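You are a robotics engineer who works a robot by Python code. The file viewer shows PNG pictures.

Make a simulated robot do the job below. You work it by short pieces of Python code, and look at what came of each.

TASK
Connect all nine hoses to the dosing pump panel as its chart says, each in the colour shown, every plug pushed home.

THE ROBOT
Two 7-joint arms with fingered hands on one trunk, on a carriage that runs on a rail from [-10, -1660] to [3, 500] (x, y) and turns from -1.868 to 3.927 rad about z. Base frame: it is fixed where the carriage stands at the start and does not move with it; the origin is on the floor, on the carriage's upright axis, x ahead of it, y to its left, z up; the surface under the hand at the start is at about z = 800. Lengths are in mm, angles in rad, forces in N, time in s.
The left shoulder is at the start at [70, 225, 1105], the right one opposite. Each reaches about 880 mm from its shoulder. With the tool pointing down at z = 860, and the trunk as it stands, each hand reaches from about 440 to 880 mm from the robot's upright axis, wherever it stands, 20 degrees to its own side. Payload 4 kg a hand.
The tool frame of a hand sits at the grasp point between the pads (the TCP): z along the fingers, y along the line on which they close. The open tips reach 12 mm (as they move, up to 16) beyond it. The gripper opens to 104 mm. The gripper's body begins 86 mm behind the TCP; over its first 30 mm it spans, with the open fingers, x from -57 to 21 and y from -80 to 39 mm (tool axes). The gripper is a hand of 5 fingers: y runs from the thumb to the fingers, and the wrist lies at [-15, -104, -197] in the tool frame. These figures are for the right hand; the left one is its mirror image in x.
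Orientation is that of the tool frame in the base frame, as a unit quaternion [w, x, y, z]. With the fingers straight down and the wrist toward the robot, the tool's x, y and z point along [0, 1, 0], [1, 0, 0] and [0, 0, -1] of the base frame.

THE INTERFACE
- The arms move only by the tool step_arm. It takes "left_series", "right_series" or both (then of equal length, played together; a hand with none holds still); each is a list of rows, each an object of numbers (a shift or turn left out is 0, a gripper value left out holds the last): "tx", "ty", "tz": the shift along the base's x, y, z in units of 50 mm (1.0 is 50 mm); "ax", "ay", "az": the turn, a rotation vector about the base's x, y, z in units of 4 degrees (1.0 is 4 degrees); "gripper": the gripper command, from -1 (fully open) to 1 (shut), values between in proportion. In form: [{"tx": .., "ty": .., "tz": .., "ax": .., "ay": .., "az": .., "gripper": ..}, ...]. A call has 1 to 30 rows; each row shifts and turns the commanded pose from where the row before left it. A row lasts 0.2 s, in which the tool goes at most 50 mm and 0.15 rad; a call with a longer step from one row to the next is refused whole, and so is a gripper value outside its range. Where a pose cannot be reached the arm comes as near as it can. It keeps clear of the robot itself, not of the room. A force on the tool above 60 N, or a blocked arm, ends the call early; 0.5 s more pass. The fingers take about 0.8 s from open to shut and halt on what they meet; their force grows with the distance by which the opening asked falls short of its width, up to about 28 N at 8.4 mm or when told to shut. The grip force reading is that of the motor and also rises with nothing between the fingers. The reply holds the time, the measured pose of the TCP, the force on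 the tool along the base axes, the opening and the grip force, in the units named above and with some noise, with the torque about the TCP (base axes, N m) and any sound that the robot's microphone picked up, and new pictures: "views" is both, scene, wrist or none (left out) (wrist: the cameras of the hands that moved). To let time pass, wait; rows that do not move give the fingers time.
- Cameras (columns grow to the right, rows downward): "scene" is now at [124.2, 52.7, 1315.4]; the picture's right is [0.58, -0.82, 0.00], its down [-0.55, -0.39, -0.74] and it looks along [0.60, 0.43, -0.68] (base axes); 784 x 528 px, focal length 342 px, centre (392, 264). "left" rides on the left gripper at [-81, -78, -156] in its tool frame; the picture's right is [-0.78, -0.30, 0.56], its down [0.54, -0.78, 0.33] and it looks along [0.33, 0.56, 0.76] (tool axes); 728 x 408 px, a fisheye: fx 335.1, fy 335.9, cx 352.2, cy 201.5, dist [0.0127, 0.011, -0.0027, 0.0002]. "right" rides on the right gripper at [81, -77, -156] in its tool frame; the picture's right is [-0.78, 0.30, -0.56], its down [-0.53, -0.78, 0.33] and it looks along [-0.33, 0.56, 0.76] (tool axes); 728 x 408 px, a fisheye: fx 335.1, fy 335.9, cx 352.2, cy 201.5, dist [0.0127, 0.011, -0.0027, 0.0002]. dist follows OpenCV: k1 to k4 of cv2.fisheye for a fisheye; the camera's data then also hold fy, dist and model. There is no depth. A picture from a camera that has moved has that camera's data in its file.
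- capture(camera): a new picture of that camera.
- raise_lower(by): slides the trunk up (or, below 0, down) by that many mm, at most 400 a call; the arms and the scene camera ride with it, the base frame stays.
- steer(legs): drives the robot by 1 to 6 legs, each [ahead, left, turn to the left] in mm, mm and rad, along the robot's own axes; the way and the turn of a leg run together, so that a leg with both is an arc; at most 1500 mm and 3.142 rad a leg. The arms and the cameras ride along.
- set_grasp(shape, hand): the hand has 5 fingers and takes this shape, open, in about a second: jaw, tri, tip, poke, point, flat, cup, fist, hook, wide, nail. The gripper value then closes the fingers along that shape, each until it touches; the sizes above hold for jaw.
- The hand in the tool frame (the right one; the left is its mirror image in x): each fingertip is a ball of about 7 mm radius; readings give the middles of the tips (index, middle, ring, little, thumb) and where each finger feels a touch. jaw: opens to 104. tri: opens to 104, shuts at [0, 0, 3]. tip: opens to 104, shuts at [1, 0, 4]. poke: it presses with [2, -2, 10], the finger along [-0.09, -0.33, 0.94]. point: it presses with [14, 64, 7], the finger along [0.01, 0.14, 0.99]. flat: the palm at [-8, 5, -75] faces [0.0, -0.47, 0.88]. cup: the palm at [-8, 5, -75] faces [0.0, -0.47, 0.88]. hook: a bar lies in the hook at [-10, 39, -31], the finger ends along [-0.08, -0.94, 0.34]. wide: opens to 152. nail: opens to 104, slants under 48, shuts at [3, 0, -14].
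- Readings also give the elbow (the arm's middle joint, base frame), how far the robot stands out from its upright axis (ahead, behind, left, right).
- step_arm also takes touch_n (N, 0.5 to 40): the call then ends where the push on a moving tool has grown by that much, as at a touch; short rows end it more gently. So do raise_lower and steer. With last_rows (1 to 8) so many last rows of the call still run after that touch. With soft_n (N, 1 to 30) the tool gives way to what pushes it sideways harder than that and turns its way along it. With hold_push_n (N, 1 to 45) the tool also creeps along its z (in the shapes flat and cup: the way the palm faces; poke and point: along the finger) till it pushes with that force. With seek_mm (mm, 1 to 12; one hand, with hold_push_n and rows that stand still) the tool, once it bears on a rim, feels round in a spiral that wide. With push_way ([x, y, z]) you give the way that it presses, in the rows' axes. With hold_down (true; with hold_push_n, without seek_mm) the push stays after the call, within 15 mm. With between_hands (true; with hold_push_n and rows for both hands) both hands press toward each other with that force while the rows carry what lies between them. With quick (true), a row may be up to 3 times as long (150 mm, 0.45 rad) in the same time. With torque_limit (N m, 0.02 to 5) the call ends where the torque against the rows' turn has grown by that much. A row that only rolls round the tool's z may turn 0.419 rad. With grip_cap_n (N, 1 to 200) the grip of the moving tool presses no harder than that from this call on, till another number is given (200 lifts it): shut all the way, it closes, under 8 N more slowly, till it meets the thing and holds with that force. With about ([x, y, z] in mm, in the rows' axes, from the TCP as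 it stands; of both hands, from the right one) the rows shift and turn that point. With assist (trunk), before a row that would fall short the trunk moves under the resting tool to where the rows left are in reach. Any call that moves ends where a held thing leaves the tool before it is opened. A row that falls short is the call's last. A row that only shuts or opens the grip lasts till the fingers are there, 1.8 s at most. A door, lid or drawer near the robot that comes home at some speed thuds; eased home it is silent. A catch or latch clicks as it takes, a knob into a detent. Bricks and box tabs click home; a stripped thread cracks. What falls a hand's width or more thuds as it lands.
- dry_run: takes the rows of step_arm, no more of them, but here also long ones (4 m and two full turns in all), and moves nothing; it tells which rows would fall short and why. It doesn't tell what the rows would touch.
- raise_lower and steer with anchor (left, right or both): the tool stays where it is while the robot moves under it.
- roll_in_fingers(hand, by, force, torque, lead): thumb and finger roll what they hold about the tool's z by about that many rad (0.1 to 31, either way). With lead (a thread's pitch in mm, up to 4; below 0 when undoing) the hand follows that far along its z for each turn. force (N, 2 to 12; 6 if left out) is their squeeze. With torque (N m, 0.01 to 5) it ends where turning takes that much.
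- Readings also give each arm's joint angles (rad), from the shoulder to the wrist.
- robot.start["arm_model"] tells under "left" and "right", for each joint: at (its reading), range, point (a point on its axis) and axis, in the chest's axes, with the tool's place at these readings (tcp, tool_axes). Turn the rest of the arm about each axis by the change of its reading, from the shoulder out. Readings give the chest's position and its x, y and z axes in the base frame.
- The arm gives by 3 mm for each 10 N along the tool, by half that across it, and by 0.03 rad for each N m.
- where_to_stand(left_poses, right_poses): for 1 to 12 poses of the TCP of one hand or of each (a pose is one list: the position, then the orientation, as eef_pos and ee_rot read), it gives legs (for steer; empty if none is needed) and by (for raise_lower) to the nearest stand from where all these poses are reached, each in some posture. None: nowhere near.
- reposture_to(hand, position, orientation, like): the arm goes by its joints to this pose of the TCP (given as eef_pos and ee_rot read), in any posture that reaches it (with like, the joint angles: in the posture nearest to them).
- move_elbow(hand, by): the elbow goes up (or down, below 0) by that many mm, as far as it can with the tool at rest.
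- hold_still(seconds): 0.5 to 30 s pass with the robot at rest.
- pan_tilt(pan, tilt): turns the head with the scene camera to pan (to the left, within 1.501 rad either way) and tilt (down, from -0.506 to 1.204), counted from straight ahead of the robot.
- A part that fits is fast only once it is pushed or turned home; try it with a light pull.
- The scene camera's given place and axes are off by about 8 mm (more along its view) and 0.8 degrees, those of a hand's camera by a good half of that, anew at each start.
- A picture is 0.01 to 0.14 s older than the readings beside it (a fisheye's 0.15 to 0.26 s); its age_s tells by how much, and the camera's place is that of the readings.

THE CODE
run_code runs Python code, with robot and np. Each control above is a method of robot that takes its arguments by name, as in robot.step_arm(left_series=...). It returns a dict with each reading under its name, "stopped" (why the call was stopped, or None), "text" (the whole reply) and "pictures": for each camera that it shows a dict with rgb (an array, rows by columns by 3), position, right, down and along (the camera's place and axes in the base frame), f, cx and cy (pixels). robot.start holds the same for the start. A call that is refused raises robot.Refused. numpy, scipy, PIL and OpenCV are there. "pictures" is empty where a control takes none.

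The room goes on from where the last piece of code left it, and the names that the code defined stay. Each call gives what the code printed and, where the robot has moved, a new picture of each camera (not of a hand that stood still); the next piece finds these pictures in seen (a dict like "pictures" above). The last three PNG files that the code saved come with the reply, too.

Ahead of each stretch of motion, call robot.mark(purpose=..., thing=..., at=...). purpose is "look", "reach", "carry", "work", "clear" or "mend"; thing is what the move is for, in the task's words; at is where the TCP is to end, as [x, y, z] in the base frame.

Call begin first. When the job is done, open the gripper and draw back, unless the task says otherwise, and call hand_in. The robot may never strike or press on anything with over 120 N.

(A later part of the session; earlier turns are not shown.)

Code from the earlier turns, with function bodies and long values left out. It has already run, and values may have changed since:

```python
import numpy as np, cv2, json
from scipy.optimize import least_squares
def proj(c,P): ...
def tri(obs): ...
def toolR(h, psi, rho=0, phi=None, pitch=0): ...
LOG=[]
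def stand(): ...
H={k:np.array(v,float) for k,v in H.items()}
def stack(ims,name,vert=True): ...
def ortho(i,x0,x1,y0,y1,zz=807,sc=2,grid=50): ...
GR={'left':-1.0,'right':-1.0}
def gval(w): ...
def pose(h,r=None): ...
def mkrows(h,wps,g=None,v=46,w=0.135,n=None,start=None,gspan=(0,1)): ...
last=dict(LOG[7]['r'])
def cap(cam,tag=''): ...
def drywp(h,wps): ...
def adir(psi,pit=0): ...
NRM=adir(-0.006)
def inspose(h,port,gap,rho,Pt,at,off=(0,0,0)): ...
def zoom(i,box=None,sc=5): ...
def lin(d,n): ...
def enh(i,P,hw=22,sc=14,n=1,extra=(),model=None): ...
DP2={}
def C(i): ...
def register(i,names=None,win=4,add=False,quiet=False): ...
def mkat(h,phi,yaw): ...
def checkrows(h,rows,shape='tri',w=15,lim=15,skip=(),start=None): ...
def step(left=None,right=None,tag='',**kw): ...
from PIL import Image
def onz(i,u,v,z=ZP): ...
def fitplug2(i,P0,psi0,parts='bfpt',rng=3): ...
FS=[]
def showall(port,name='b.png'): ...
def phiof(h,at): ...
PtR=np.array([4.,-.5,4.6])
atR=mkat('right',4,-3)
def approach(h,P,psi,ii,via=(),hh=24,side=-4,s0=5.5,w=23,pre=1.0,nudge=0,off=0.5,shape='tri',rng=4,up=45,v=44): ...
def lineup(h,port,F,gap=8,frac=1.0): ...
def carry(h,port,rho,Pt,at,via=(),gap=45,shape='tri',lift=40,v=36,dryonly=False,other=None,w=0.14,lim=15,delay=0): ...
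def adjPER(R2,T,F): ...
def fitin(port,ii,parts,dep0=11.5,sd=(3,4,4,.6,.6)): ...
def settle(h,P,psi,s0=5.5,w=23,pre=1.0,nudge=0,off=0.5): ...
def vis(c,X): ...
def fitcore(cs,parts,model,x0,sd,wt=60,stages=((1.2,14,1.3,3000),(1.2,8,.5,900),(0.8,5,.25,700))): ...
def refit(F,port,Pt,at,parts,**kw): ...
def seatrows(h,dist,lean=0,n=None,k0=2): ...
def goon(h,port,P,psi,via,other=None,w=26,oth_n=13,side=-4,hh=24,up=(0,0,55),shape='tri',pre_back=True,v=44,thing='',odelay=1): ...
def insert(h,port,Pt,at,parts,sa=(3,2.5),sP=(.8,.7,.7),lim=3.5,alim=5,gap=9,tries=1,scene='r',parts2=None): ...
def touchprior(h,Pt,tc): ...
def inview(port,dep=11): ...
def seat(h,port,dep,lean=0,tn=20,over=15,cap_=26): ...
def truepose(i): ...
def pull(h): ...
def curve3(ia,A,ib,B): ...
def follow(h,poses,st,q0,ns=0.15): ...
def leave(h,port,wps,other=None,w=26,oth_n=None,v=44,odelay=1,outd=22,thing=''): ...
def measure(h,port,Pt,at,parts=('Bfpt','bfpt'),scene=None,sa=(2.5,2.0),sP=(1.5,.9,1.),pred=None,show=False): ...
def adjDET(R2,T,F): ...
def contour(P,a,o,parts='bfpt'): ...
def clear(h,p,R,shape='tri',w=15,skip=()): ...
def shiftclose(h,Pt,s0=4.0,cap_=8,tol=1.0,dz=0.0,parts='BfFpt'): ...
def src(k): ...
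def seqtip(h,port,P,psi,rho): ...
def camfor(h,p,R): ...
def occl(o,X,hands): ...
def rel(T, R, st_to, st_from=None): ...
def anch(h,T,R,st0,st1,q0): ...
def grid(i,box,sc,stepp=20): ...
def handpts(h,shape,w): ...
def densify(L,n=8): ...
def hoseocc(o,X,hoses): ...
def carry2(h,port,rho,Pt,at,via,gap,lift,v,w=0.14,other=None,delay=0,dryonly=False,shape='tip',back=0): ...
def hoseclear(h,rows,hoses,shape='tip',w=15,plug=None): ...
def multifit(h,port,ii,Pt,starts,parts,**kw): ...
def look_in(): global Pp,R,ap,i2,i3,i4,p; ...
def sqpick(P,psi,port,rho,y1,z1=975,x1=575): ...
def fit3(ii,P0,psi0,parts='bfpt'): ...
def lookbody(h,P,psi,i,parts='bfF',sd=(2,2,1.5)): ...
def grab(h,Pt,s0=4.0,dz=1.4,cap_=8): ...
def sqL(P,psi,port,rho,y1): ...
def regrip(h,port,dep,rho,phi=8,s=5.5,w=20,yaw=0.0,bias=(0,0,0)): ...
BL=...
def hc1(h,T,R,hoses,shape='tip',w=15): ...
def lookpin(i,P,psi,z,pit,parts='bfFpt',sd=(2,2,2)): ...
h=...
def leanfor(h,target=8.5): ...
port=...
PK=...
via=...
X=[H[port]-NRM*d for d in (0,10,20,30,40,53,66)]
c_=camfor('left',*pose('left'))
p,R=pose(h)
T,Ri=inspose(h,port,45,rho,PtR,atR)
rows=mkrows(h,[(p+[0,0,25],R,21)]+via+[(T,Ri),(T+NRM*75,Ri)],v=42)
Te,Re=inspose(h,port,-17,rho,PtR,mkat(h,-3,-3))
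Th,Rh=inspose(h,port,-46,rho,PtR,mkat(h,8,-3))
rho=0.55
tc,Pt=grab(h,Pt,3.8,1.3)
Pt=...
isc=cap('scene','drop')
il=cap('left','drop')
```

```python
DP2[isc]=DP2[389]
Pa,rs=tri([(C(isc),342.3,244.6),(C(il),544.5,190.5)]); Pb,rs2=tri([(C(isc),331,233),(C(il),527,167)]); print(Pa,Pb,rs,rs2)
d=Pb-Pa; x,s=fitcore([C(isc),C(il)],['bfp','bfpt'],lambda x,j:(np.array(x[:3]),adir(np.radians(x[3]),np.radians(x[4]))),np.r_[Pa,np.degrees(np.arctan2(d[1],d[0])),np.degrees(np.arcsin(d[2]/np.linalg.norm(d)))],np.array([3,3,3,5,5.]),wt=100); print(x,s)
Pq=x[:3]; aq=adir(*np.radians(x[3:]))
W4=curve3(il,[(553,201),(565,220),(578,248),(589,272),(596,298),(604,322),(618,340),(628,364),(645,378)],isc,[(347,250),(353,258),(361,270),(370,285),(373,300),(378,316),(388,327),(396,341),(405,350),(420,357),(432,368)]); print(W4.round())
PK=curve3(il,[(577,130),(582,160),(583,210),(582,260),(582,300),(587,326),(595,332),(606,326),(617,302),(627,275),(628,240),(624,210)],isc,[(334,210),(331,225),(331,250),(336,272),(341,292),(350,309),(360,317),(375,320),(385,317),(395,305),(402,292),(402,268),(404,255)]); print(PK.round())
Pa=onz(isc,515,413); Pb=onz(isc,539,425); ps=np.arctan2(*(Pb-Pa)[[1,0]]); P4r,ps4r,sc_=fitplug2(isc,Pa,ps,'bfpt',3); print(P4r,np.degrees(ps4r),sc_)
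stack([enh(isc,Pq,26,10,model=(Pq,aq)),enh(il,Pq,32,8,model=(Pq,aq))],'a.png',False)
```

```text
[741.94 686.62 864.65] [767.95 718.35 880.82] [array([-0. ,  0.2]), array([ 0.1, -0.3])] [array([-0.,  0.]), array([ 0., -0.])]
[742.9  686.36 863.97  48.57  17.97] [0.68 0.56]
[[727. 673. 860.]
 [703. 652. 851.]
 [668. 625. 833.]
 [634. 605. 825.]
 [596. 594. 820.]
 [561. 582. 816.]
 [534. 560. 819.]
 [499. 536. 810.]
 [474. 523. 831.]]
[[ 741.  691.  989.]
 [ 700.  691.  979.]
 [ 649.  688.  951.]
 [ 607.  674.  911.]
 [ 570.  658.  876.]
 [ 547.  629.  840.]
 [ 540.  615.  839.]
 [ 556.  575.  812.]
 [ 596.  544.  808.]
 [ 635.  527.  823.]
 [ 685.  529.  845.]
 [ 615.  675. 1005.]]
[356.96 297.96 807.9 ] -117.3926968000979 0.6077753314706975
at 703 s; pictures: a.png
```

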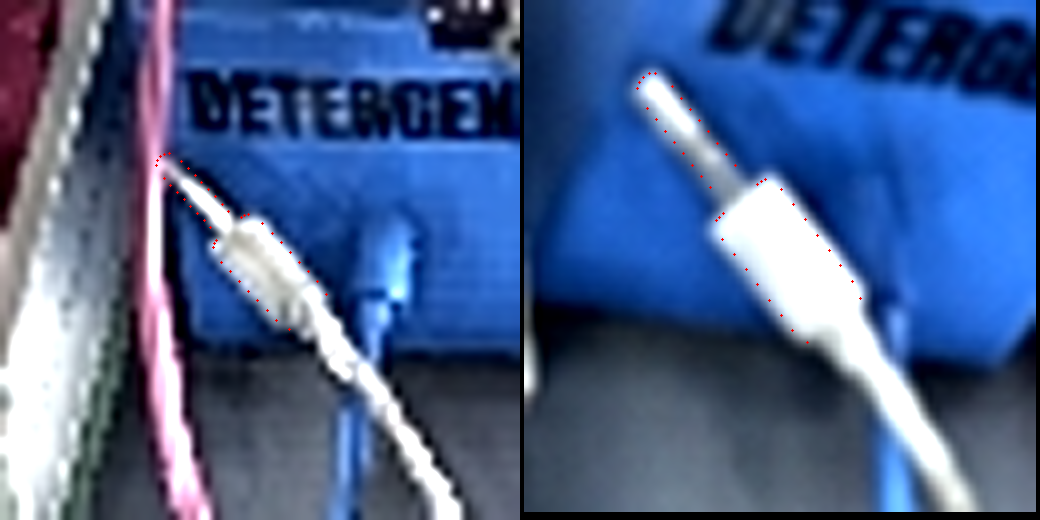

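```python
PK=PK[:11]
BL=curve3(il,[(668,178),(675,200),(682,230),(677,262),(667,290),(648,312),(625,326),(600,322),(575,302),(558,280),(555,250),(558,215)],isc,[(393,215),(394,232),(403,250),(405,275),(403,298),(397,312),(388,317),(375,315),(363,307),(352,295),(349,280),(351,258)]); print(BL.round())
Q=np.array([648,612.5,828.]); hd=np.radians(30)
for rho in (0.1,0.25,0.4,0.55):
    Rq=toolR(h,hd,rho,np.radians(4),pitch=np.radians(12)); T=Q-Rq@[0,0,1.5]; print(rho,hc1(h,T,Rq,[PK,BL],'tri',20),{k:v for k,v in clear(h,T,Rq,'tri',20).items() if v[0]<25}, follow(h,[(T+[0,0,60],Rq),(T,Rq)],stand(),last['right_joint angles'])[0])
Image.fromarray(ortho(isc,280,800,200,1000,sc=1.5)).save('a.png')
```

```text
[[698. 550. 981.]
 [669. 544. 974.]
 [638. 526. 955.]
 [607. 522. 927.]
 [580. 522. 898.]
 [562. 530. 860.]
 [551. 553. 831.]
 [561. 589. 816.]
 [594. 623. 804.]
 [626. 652. 808.]
 [665. 662. 826.]
 [712. 661. 849.]]
0.1 [23, 20] {} [0.25]
0.25 [25, 18] {} [0.35]
0.4 [22, 15] {} [0.47]
0.55 [19, 4] {} [0.58]
at 703 s; pictures: a.png
```

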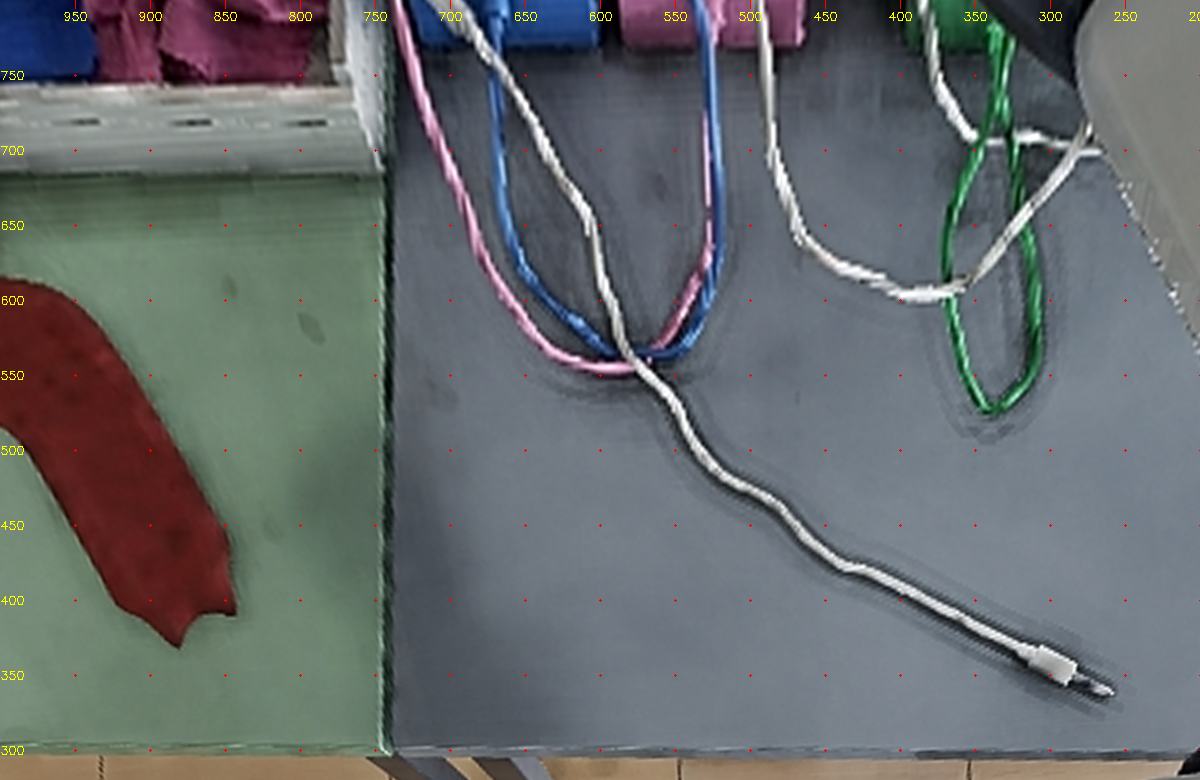

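```python
import inspect
print(last['text'])
i_s=cap('scene'); i_r2=cap('right'); i_l2=cap('left'); print(i_s,i_r2,i_l2)
for i,n in ((i_s,'a'),(i_r2,'b'),(i_l2,'c')):
    im=Image.fromarray(LOG[i]['c']['rgb']); im.resize((im.width*2,im.height*2),Image.LANCZOS).save(n+'.png')
```

```text
taken
402 403 404
at 703 s; pictures: a.png, b.png, c.png
```

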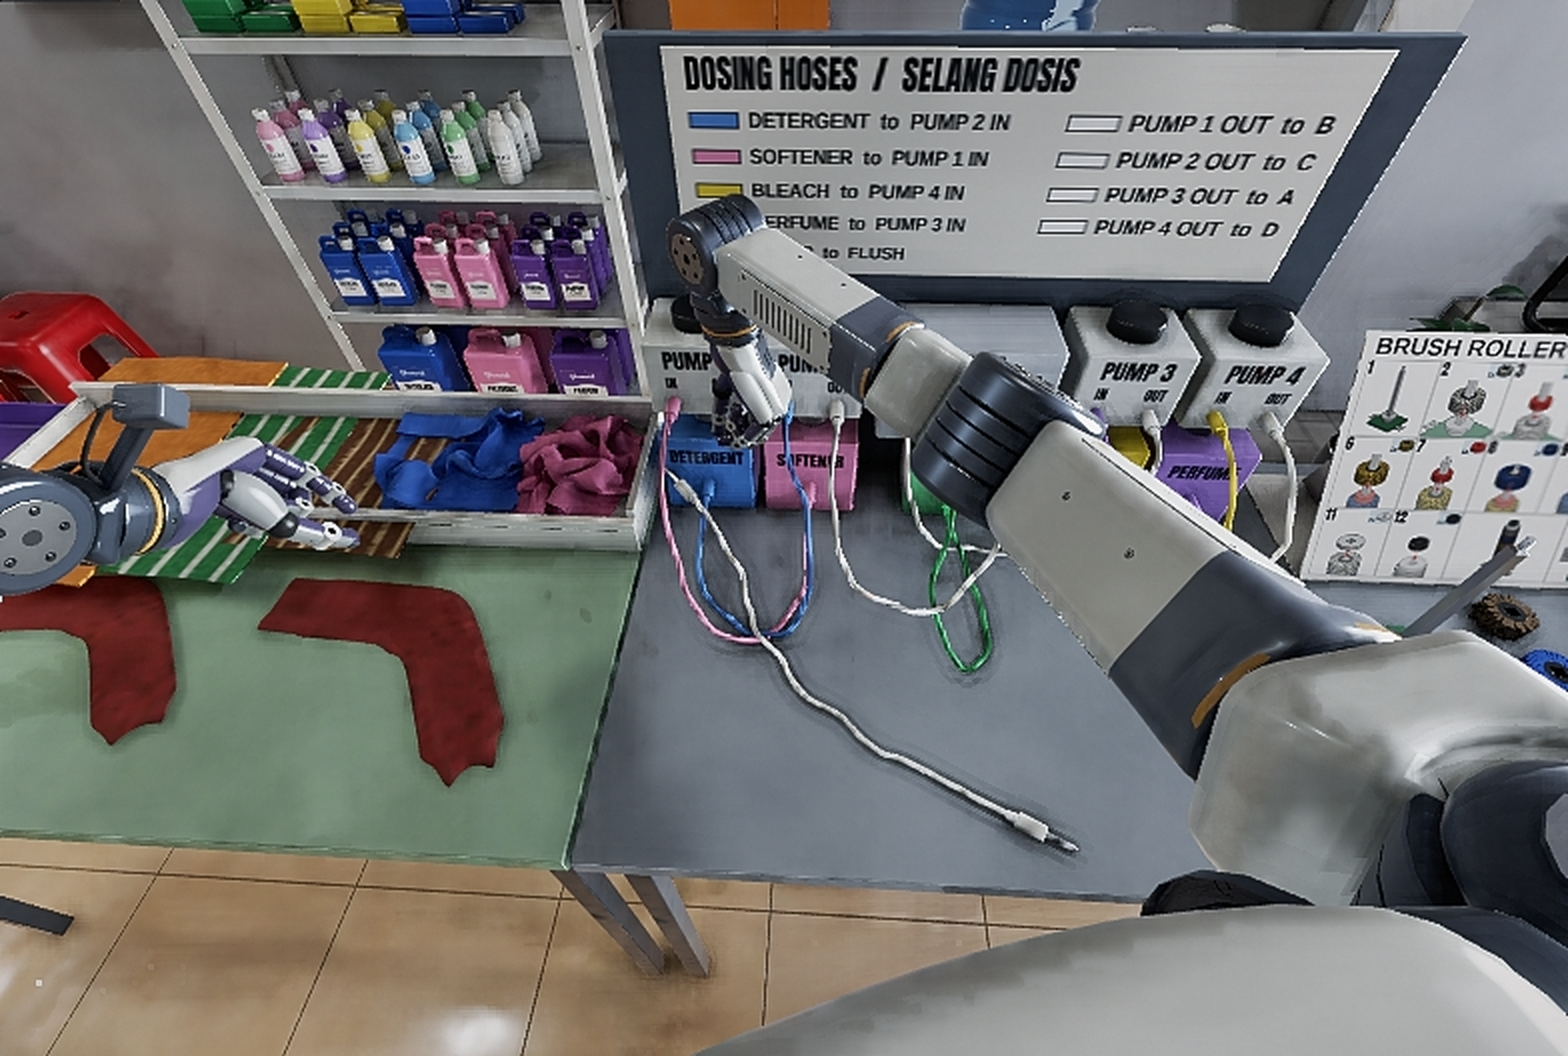

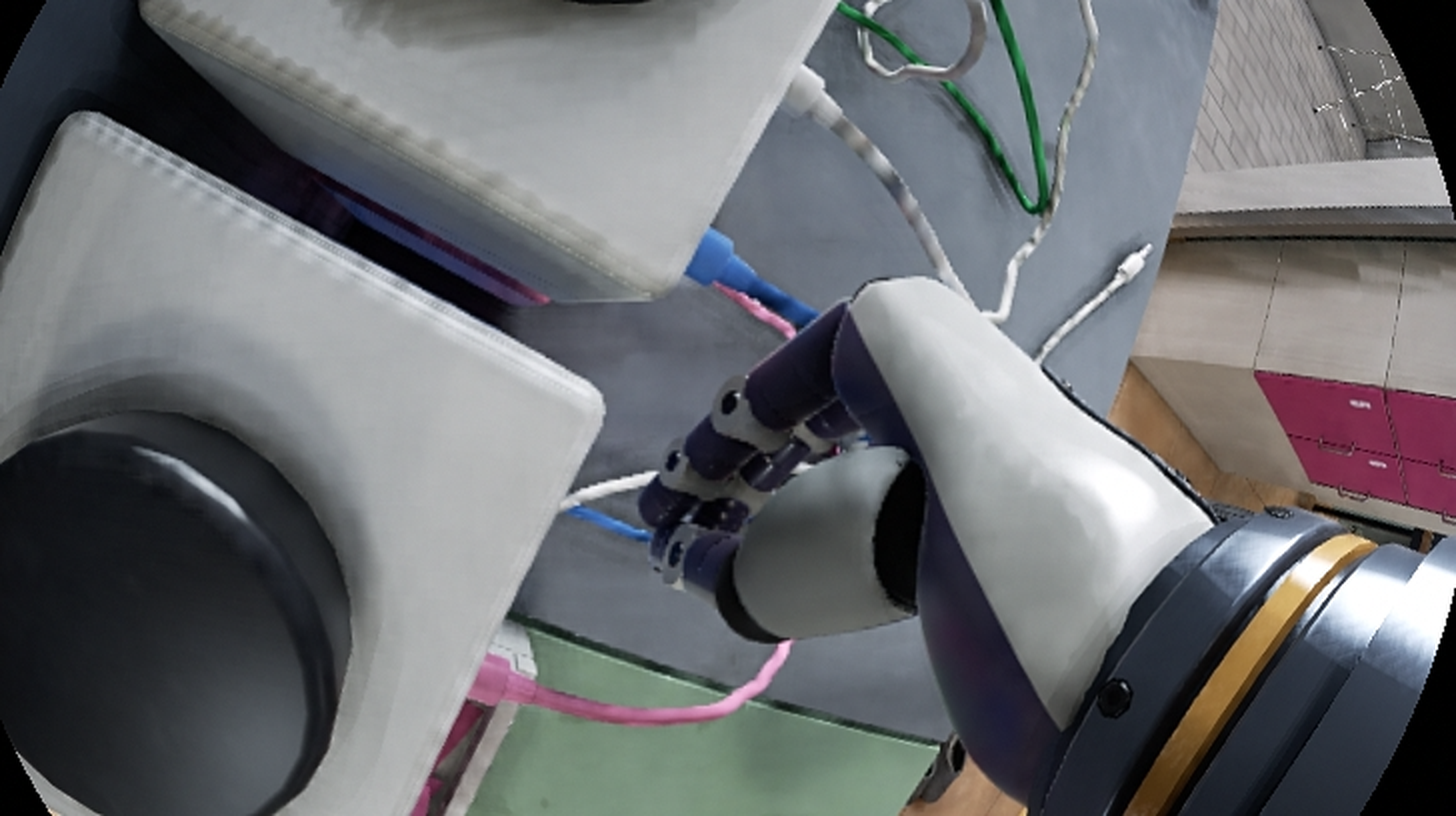

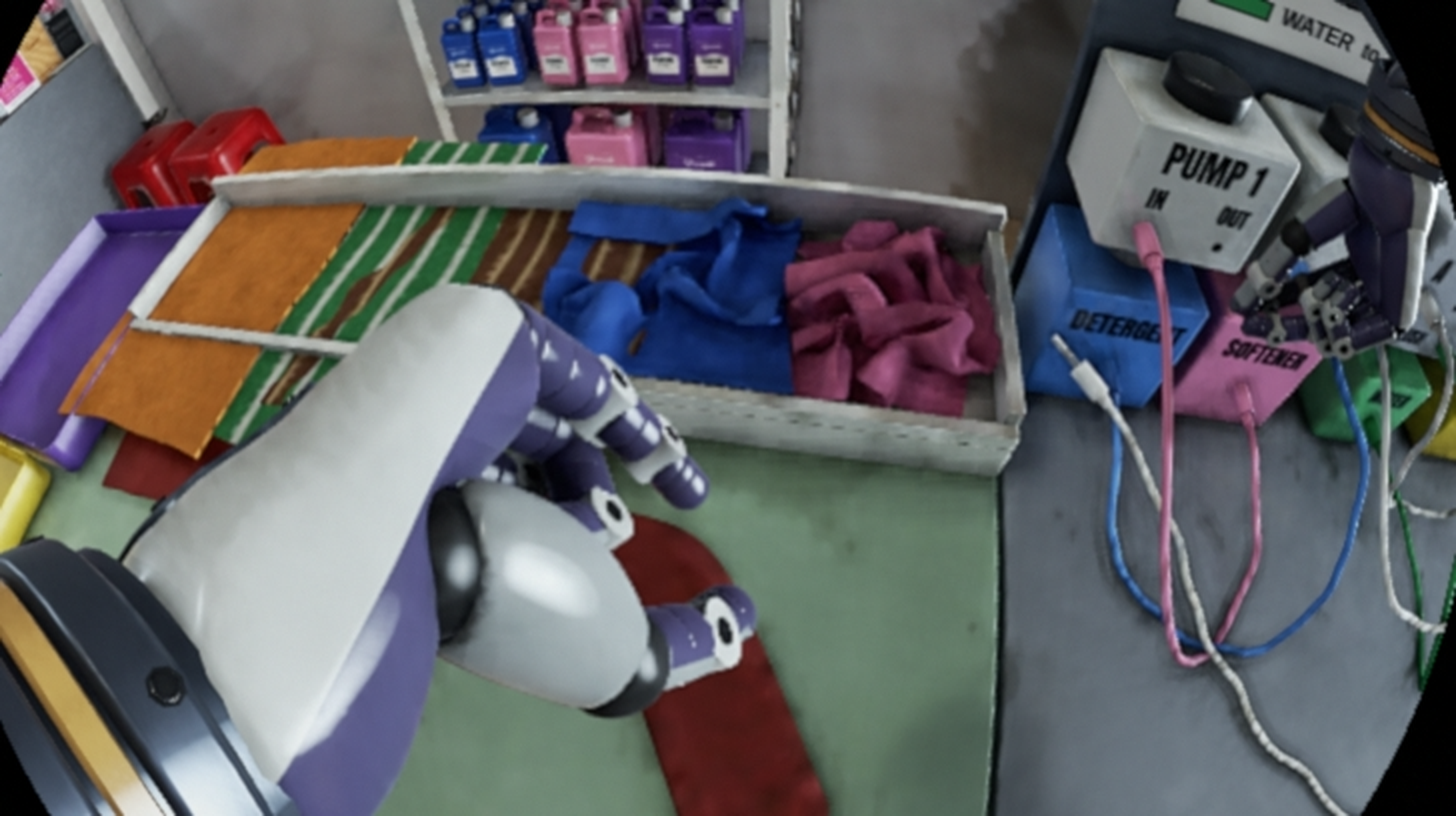

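```python
print(np.round(W4)); print(np.round(PK)); print(np.round(BL))
def ovl(i,box,sc,Ls,cols,extra=()):
    im=zoom(i,box,sc).copy(); c=C(i)
    f=lambda p:(int(round((p[0]-box[0]+.5)*sc-.5)),int(round((p[1]-box[1]+.5)*sc-.5)))
    for L,col in zip(Ls,cols):
        for p in proj(c,np.array(L,float)): cv2.circle(im,f(p),2,col,-1)
    for E in extra: cv2.drawMarker(im,f(proj(c,np.array(E,float))),(0,255,0),cv2.MARKER_CROSS,12,1)
    return im
register(i_s,win=3); register(i_l2,win=3)
Q=np.array([648,612.5,828.])
stack([ovl(i_s,(310,190,450,370),5,[W4,PK,BL],[(255,0,0),(255,255,0),(0,255,255)],[Q]),ovl(i_l2,(510,100,710,400),3,[W4,PK,BL],[(255,0,0),(255,255,0),(0,255,255)],[Q])],'a.png',False)
print(pose('right'),pose('left'),GR,last['right_joints'] if 'right_joints' in last else [k for k in last])
```

```text
[[727. 673. 860.]
 [703. 652. 851.]
 [668. 625. 833.]
 [634. 605. 825.]
 [596. 594. 820.]
 [561. 582. 816.]
 [534. 560. 819.]
 [499. 536. 810.]
 [474. 523. 831.]]
[[741. 691. 989.]
 [700. 691. 979.]
 [649. 688. 951.]
 [607. 674. 911.]
 [570. 658. 876.]
 [547. 629. 840.]
 [540. 615. 839.]
 [556. 575. 812.]
 [596. 544. 808.]
 [635. 527. 823.]
 [685. 529. 845.]]
[[698. 550. 981.]
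 [669. 544. 974.]
 [638. 526. 955.]
 [607. 522. 927.]
 [580. 522. 898.]
 [562. 530. 860.]
 [551. 553. 831.]
 [561. 589. 816.]
 [594. 623. 804.]
 [626. 652. 808.]
 [665. 662. 826.]
 [712. 661. 849.]]
  no holes in 402
  reg 404 left ['1O'] shift [-0.38 -0.8   0.34] rot [-0.02  0.7   0.23] rms 0.06
(array([716.8, 624.1, 988.2]), array([[ 0.99, -0.11,  0.02],
       [-0.11, -0.85,  0.52],
       [-0.04, -0.52, -0.85]])) (array([ 499.6,  924. , 1066. ]), array([[-0.4 ,  0.88,  0.25],
       [ 0.75,  0.47, -0.46],
       [-0.53, -0.  , -0.85]])) {'left': 0.5192307692307692, 'right': 1.0} ['stopped', 'time', 'left_eef_pos', 'left_ee_rot', 'left_ft_force', 'left_wrist_torque', 'left_gripper_width', 'left_finger_force', 'left_shape', 'left_fingertips', 'left_joint angles', 'left_elbow', 'right_eef_pos', 'right_ee_rot', 'right_ft_force', 'right_wrist_torque', 'right_gripper_width', 'right_finger_force', 'right_shape', 'right_fingertips', 'right_joint angles', 'right_elbow', 'trunk travel left (down, up)', 'robot x, y, heading', 'stands out', 'chest position', 'chest axes', 'head pan, tilt', 'taken', 'text', "left joints allow a turn about the tool's z of", 'stopped in row 4 (left hand)', 'left_mean force', 'left_touch', 'right_mean force', 'heard', 'stopped in row 17 (left hand)', "right joints allow a turn about the tool's z of", 'right_touch', 'stopped in row 5 (right hand)', 'stopped in row 8 (right hand)', 'stopped in row 4 (right hand)', 'stopped in row 11 (right hand)', 'stopped in row 13 (right hand)', 'stopped in row 3 (left hand)', 'stopped in row 9 (left hand)', 'stopped in row 8 (left hand)', 'stopped in row 10 (left hand)', 'stopped in row 1 (left hand)', 'stopped in row 6 (left hand)', 'stopped in row 6 (right hand)', 'stopped in row 9 (right hand)', 'stopped in row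 7 (right hand)', 'stopped in row 1 (right hand)', 'stopped in row 5 (left hand)', 'stopped in row 7 (left hand)', 'stopped in row 10 (right hand)']
at 703 s; pictures: a.png
```

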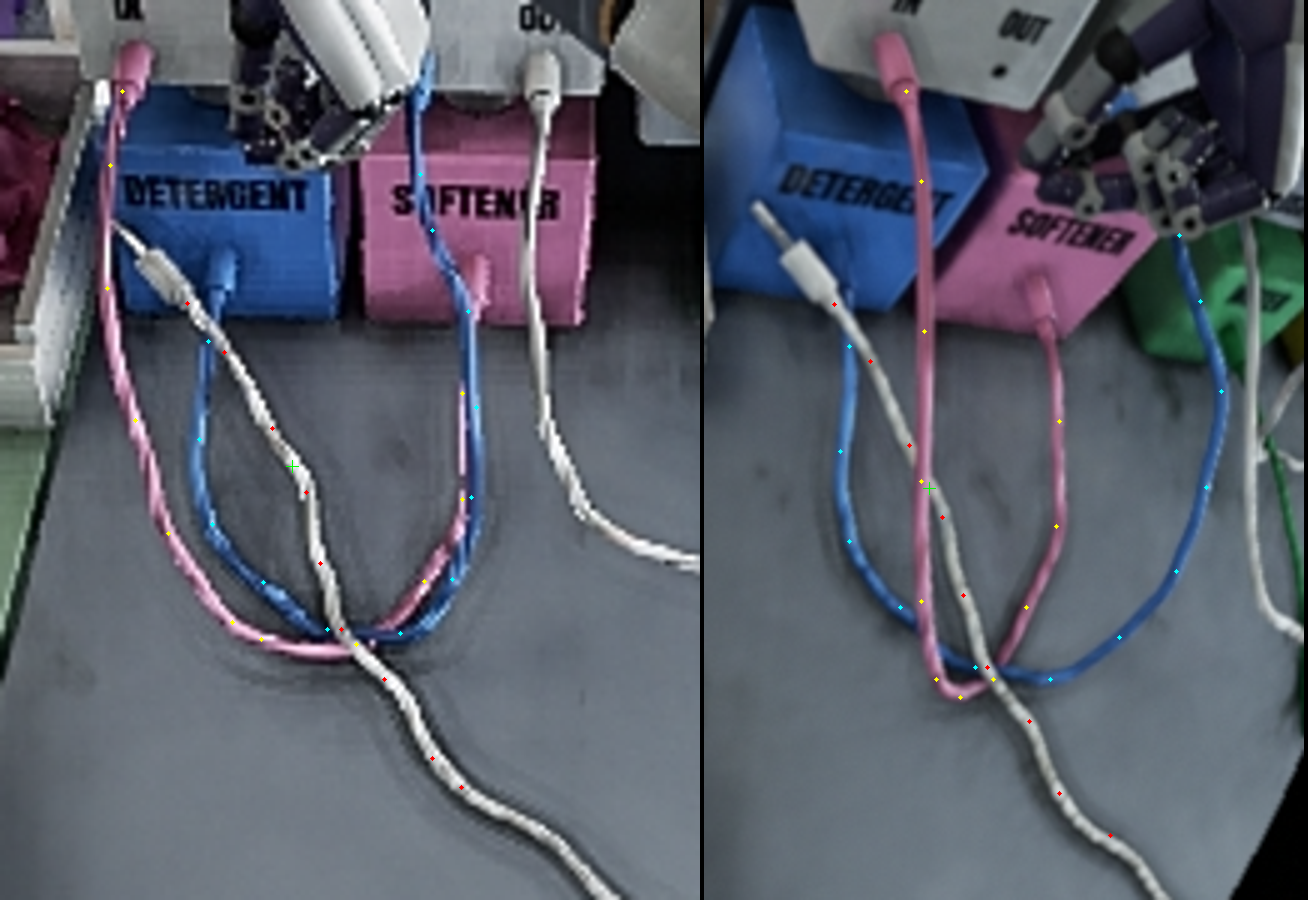

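```python
h='right'
Rq=toolR(h,np.radians(28),0.25,np.radians(4),np.radians(12))
Tq=Q-Rq@np.array([0,0,1.5]); zq=Rq[:,2]
wp=[(np.array([672,618,975.]),toolR(h,np.radians(10),0.45,pitch=0.08),35),(Tq-zq*70,Rq,35),(Tq-zq*22,Rq)]
rows=mkrows(h,wp,g=gval(24),gspan=(.2,.9),v=36)
checkrows(h,rows,'tri',24,lim=25)
print(hoseclear(h,rows,[PK,BL,W4[:6]],'tri',24))
print(hc1(h,Tq,Rq,[PK,BL],'tri',24))
print(last['right_joint angles'],last['right_elbow'])
```

```text
rows 9 ['every row is in reach'] near: {'2I': (9.0, 2, 0)}
[[ 40  41  43  46  51  55  47  33  27]
 [ 11  10   6   5   0  -3  -6  -1   3]
 [118 116 112 104  90  70  44  24  15]]
[23, 18]
[1.248, 0.208, -0.96, 0.723, 0.93, -1.763, 2.464] [474.7, 393.1, 1193.0]
at 703 s; pictures: scene
```

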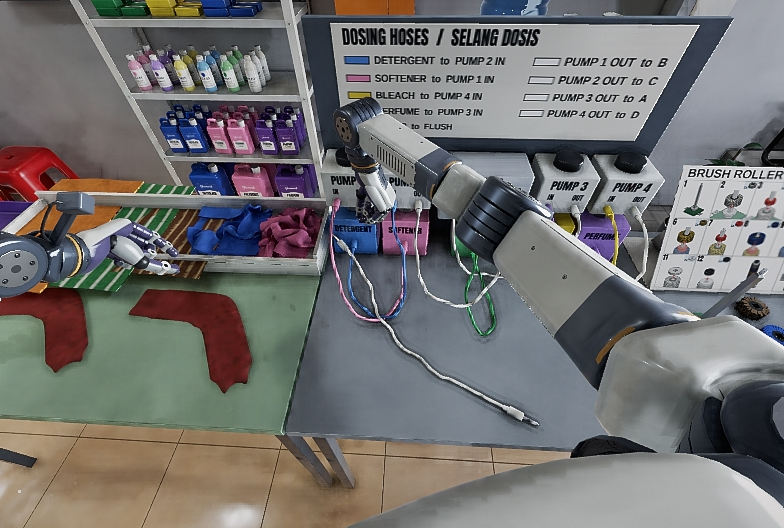

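```python
for dy,hd in ((15,28),(22,28),(22,20),(28,24)):
    Rq=toolR(h,np.radians(hd),0.25,np.radians(4),np.radians(12)); Tq=Q-Rq@np.array([0,0,1.5]); zq=Rq[:,2]
    wp=[(np.array([672,622+dy*.4,965.]),toolR(h,np.radians(8),0.42,pitch=0.08),35),(Tq-zq*70+[0,dy,0],Rq,35),(Tq-zq*22+[0,dy*.35,0],Rq)]
    rows=mkrows(h,wp,g=gval(24),gspan=(.2,.9),v=36)
    print(dy,hd,zq,hc1(h,Tq,Rq,[PK,BL],'tri',24)); print(hoseclear(h,rows,[PK,BL,W4[:6]],'tri',24))
```

```text
15 28 [ 0.12  0.34 -0.93] [23, 18]
[[ 38  36  34  35  39  41  41  34  31]
 [ 12  13  13  17  13   8   4   5   8]
 [116 111 103  93  80  64  39  19  11]]
22 28 [ 0.12  0.34 -0.93] [23, 18]
[[ 38  35  32  32  35  35  36  30  30]
 [ 13  14  15  20  17  13   9   8  11]
 [116 111 102  92  79  63  37  17   9]]
22 20 [ 0.17  0.32 -0.93] [23, 19]
[[ 37  35  32  33  33  32  27  28]
 [ 13  14  16  19  16  17  13  14]
 [116 110 101  87  66  39  17   8]]
28 24 [ 0.15  0.33 -0.93] [23, 19]
[[ 37  34  29  30  30  30  26  27]
 [ 13  15  19  22  19  17  14  14]
 [116 109  99  85  66  38  16   7]]
at 703 s; pictures: none, as the robot has not moved
```

```python
dy,hd=24,25
Rq=toolR(h,np.radians(hd),0.25,np.radians(4),np.radians(12)); Tq=Q-Rq@np.array([0,0,1.5]); zq=Rq[:,2]
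wp=[(np.array([672,622+dy*.4,965.]),toolR(h,np.radians(8),0.42,pitch=0.08),35),(Tq-zq*70+[0,dy,0],Rq,35),(Tq-zq*24+[0,dy*.33,0],Rq)]
rows=mkrows(h,wp,g=gval(26),gspan=(.2,.9),v=34)
if checkrows(h,rows,'tri',24,lim=25):
    robot.mark(purpose="mend",thing="white hose whose plug slipped",at=[float(x) for x in Tq])
    r=step(right=rows); ia=cap('right'); ib=cap('left'); ic=cap('scene'); register(ib,win=3); register(ia,win=5)
    print(pose(h)[0],truepose(ia)[0],last['right_ft_force'])
    p,R=truepose(ia); tips=[p+R@np.array(t) for t in ((9,20,3.7),(-9,20,3.7),(0,-20,3))]
    stack([ovl(ia,(230,130,530,380),3,[densify(W4[:6])[::2],tips],[(255,0,0),(0,255,255)],[Q]),ovl(ib,(510,100,710,400),3,[W4,tips],[(255,0,0),(0,255,255)],[Q])],'a.png',False)
```

```text
rows 8 ['every row is in reach'] near: {'2I': (11.0, 2, 0)}
right t 705.5 p [644.8, 611.0, 853.4] F [-0.2, 0.7, 0.5] T [0.03, 0.04, 0.02] w 24.4 gf 0.0 q [ 0.97  0.36 -1.3   1.26  0.57 -1.57  2.5 ] elb [443.0, 332.3, 1108.6] stop: None
    ["right joints allow a turn about the tool's z of: [1.222, -6.283]"]
  reg 406 left ['1O'] shift [-0.16 -0.45  0.26] rot [0.04 0.42 0.08] rms 0.03
  no holes in 405
[644.8 611.  853.4] [644.48 610.79 852.01] [-0.2, 0.7, 0.5]
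at 705 s; pictures: scene, right, a.png
```

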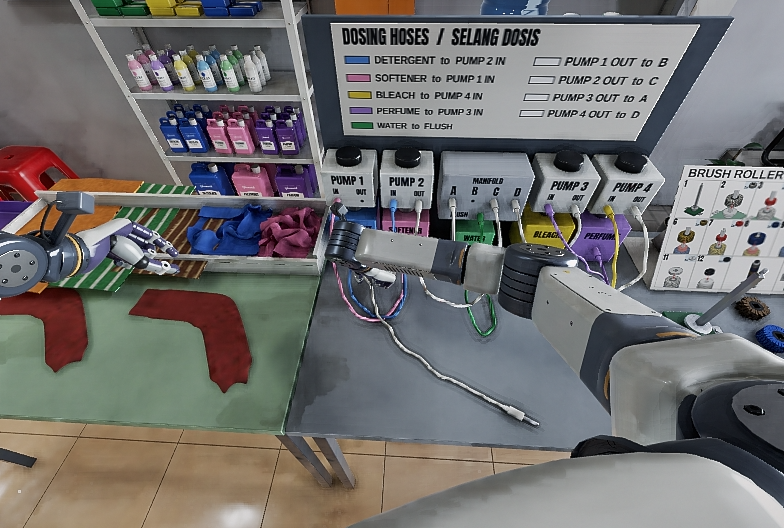

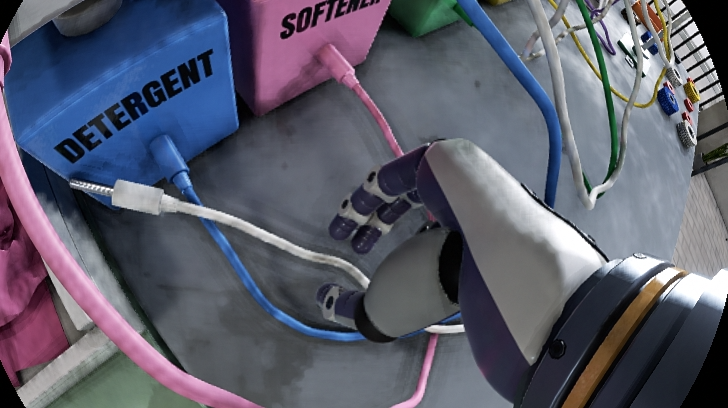

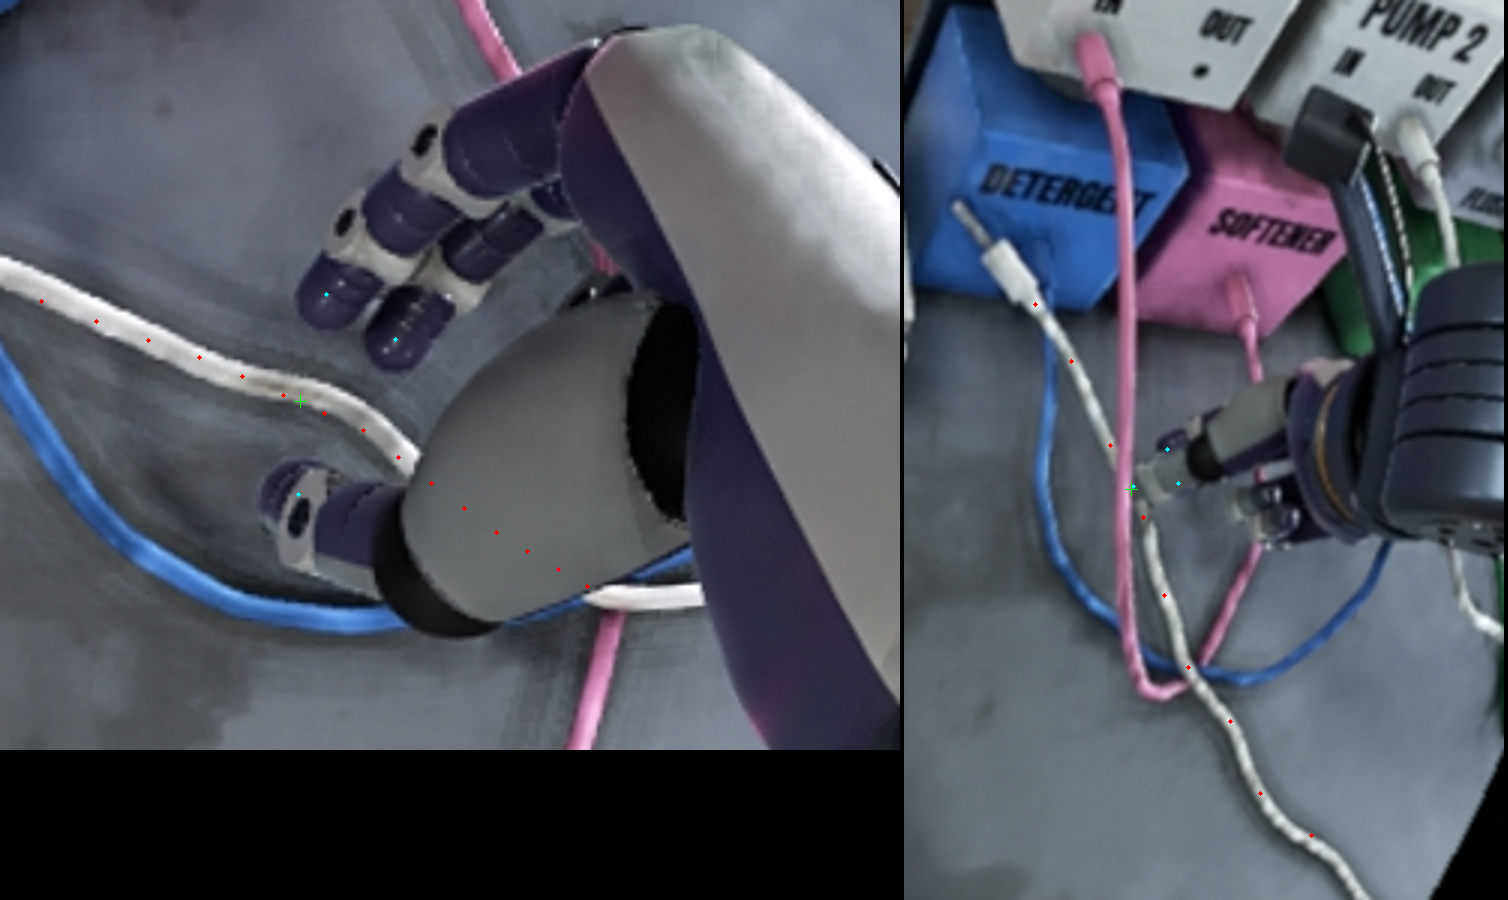

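```python
def hosetrace(i,L,half=7,col='w'):
    c=C(i); im=np.asarray(c['rgb'],np.float32); g=im.min(2); U=proj(c,L); T=np.gradient(U,axis=0); T/=np.linalg.norm(T,axis=1,keepdims=True); N=np.c_[-T[:,1],T[:,0]]; out=[]
    from scipy.ndimage import map_coordinates
    s=np.linspace(-half,half,int(half*8)+1)
    for u,n in zip(U,N):
        pr=map_coordinates(g,[u[1]+s*n[1],u[0]+s*n[0]],order=1); b=np.percentile(pr,20); w=np.clip(pr-(b+pr.max())/2,0,None)>0
        out.append(u+n*s[w].mean())
    return np.array(out),N
Ld=densify(W4[:5])[::2]
A_,NA=hosetrace(ia,Ld,14); B_,NB=hosetrace(i_l2,Ld,5); S_,NS=hosetrace(i_s,Ld,4)
out=[]
for k,X0 in enumerate(Ld):
    t=np.gradient(Ld,axis=0)[k]; t/=np.linalg.norm(t)
    f=lambda X:np.r_[(proj(C(ia),X)-A_[k])@NA[k]*.6,(proj(C(i_l2),X)-B_[k])@NB[k],(proj(C(i_s),X)-S_[k])@NS[k],(X-X0)@t]
    s_=least_squares(f,X0); out.append(s_.x); print(np.round(X0),np.round(s_.x,1),np.round(s_.fun,1))
for s in (0,15,25,35):
    Qs=Q+np.array([.8,.53,.27])*s; Rn=toolR(h,np.radians(30),0.25,np.radians(4),np.radians(15)); Tn=Qs-Rn[:,2]*1.5
    print(s,hc1(h,Tn,Rn,[PK,BL],'tri',22),{k:v for k,v in clear(h,Tn,Rn,'tri',22).items() if v[0]<30})
```

```text
[727. 673. 860.] [728.6 671.8 859.1] [ 0.   0.  -0.1 -0. ]
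[721. 667. 858.] [722.8 666.  857.4] [ 0.1  0.1 -0.4 -0. ]
[715. 662. 856.] [717.5 660.1 853.8] [ 0.1  0.  -0.2 -0. ]
[709. 657. 853.] [711.3 654.7 852. ] [-0. -0.  0.  0.]
[703. 652. 851.] [705.4 649.4 849.2] [ 0.1  0.1 -0.4 -0. ]
[694. 645. 847.] [696.5 642.7 845.1] [ 0.   0.  -0.1 -0. ]
[686. 638. 842.] [687.2 637.  840.5] [-0.  -0.   0.1  0. ]
[677. 631. 838.] [677.7 631.  836.6] [ 0.1  0.  -0.3 -0. ]
[668. 625. 833.] [667.5 625.1 834.1] [ 0.  0. -0.  0.]
[660. 620. 831.] [657.  620.1 840.9] [ 0.1  0.  -0.4  0. ]
[651. 615. 829.] [652.4 613.1 828.5] [ 0.   0.  -0.1 -0. ]
[643. 610. 827.] [646.5 606.4 820.4] [ 0.1  0.  -0.2 -0. ]
[634. 605. 825.] [635.6 602.6 823.6] [ 0.3 -0.  -0.7 -0. ]
[625. 602. 824.] [625.3 600.6 823.6] [-0.   0.   0.1  0. ]
[615. 600. 822.] [616.8 595.7 817.8] [ 0.9 -0.3 -1.5 -0. ]
[606. 597. 821.] [605.1 598.2 822. ] [-0.2  0.   0.3 -0. ]
0 [24, 16] {}
15 [31, 16] {}
25 [31, 12] {}
35 [29, 8] {}
at 705 s; pictures: none, as the robot has not moved
```

```python
Q=np.array([661.5,620.2,832.]); Rq=toolR(h,np.radians(32),0.25,np.radians(4),np.radians(15)); Tq=Q-Rq[:,2]*1.3; st=truepose(ia)
rows=mkrows(h,[(Tq-Rq[:,2]*13,Rq,8),(Tq,Rq)],v=14,w=0.07,start=st,g=gval(23))
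robot.mark(purpose="mend",thing="white hose whose plug slipped",at=[float(x) for x in Tq])
r=step(right=rows); ia=cap('right'); ib=cap('left'); register(ib,win=3); p,R=truepose(ia); print(p,R.T@(Q-p))
Wd=np.array(out)[[0,2,4,6,7,8,10,12,13,15]]
tips=[p+R@np.array(t) for t in ((9,18,3.7),(-9,18,3.7),(0,-18,3))]
stack([ovl(ia,(230,130,530,380),3,[Wd,tips],[(255,0,0),(0,255,255)],[Q]),ovl(ib,(510,100,710,400),3,[Wd,tips],[(255,0,0),(0,255,255)],[Q])],'a.png',False)
```

```text
right t 706.8 p [660.7, 620.9, 832.8] F [0.1, 1.0, 0.2] T [-0.04, -0.01, 0.05] w 22.3 gf 0.0 q [ 0.96  0.35 -1.32  1.19  0.52 -1.41  2.42] elb [442.3, 335.6, 1104.3] stop: None
    ["right joints allow a turn about the tool's z of: [1.222, -3.491]"]
  reg 409 left ['1O'] shift [-0.16 -0.36  0.17] rot [0.   0.33 0.1 ] rms 0.03
[661.76 620.79 832.11] [-0.53  0.35 -0.16]
at 707 s; pictures: scene, right, a.png
```

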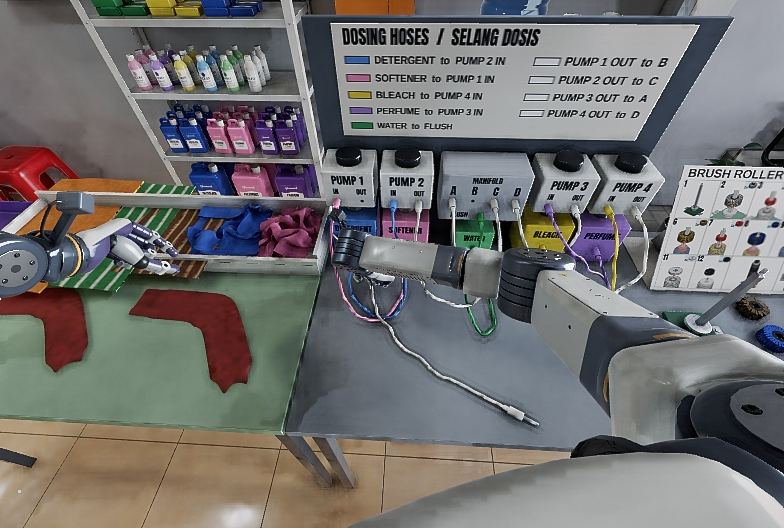

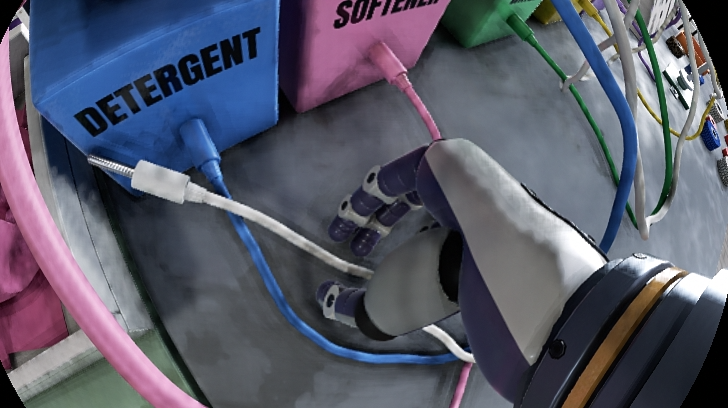

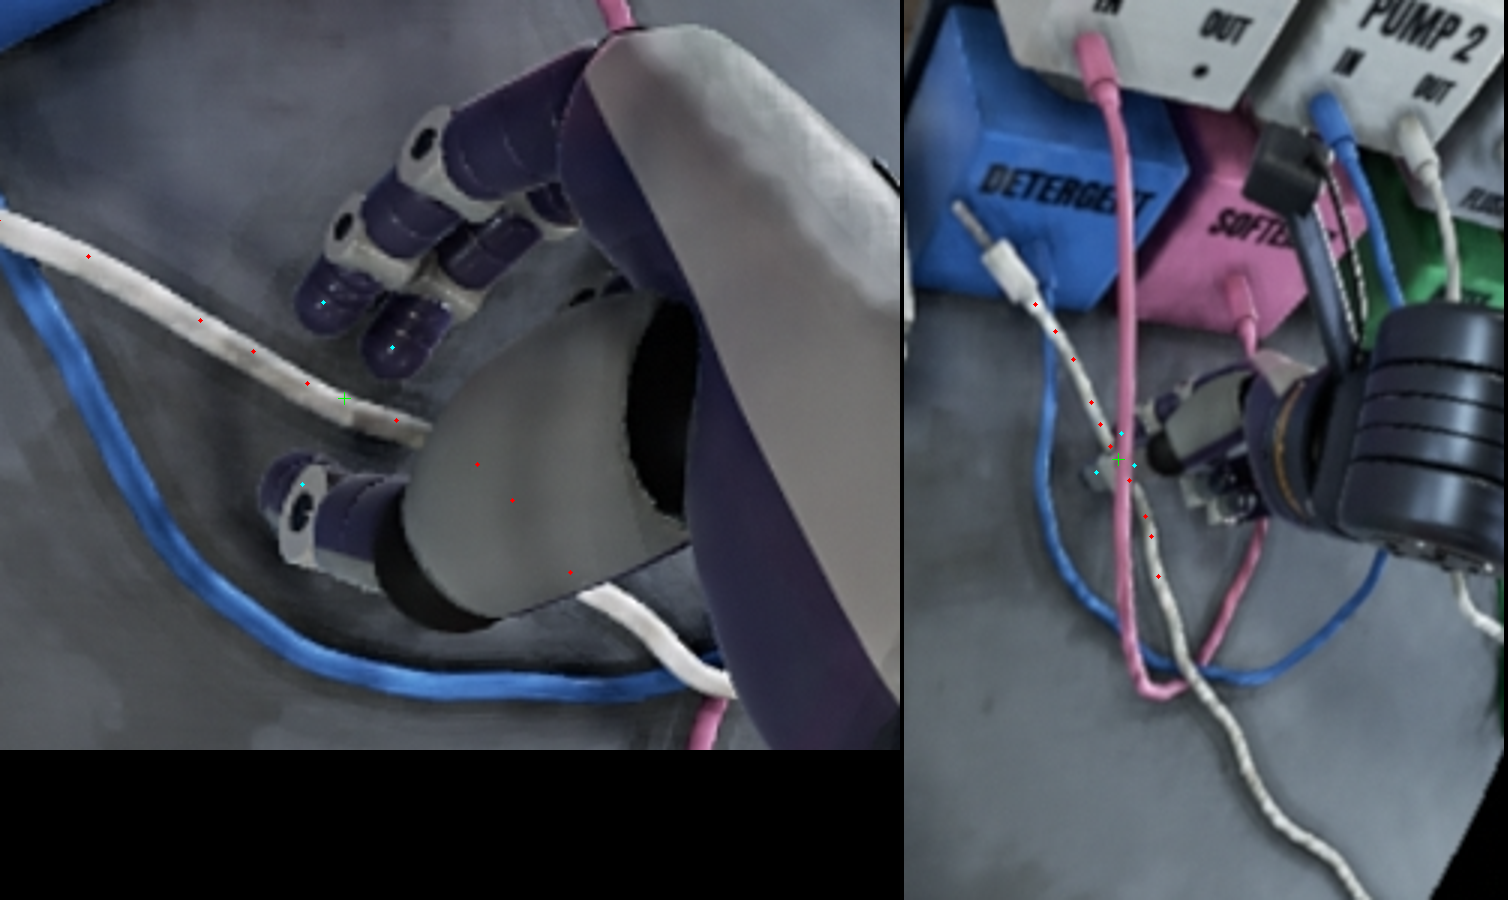

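```python
r=step(right=lin(-Rq[:,2]*1.6,1)+[dict(gripper=1.0)],grip_cap_n=9); print(r['right_touch'],r['right_fingertips'])
ia=cap('right'); ib=cap('left')
stack([zoom(ia,(60,100,530,380),2),zoom(ib,(510,100,710,380),2)],'a.png',False)
```

```text
right t 708.3 p [661.7, 621.4, 835.5] F [-0.1, -0.1, -0.5] T [0.04, 0.0, 0.02] w 0.0 gf 9.1 q [ 0.96  0.35 -1.32  1.2   0.52 -1.42  2.42] elb [441.7, 331.5, 1102.3] stop: None
    ["right joints allow a turn about the tool's z of: [1.396, -3.491]"]
Traceback (most recent call last):
  File "code260", line 1, in <module>
    r=step(right=lin(-Rq[:,2]*1.6,1)+[dict(gripper=1.0)],grip_cap_n=9); print(r['right_touch'],r['right_fingertips'])
                                                                              ~^^^^^^^^^^^^^^^
KeyError: 'right_touch'
at 708 s; pictures: scene, right
```

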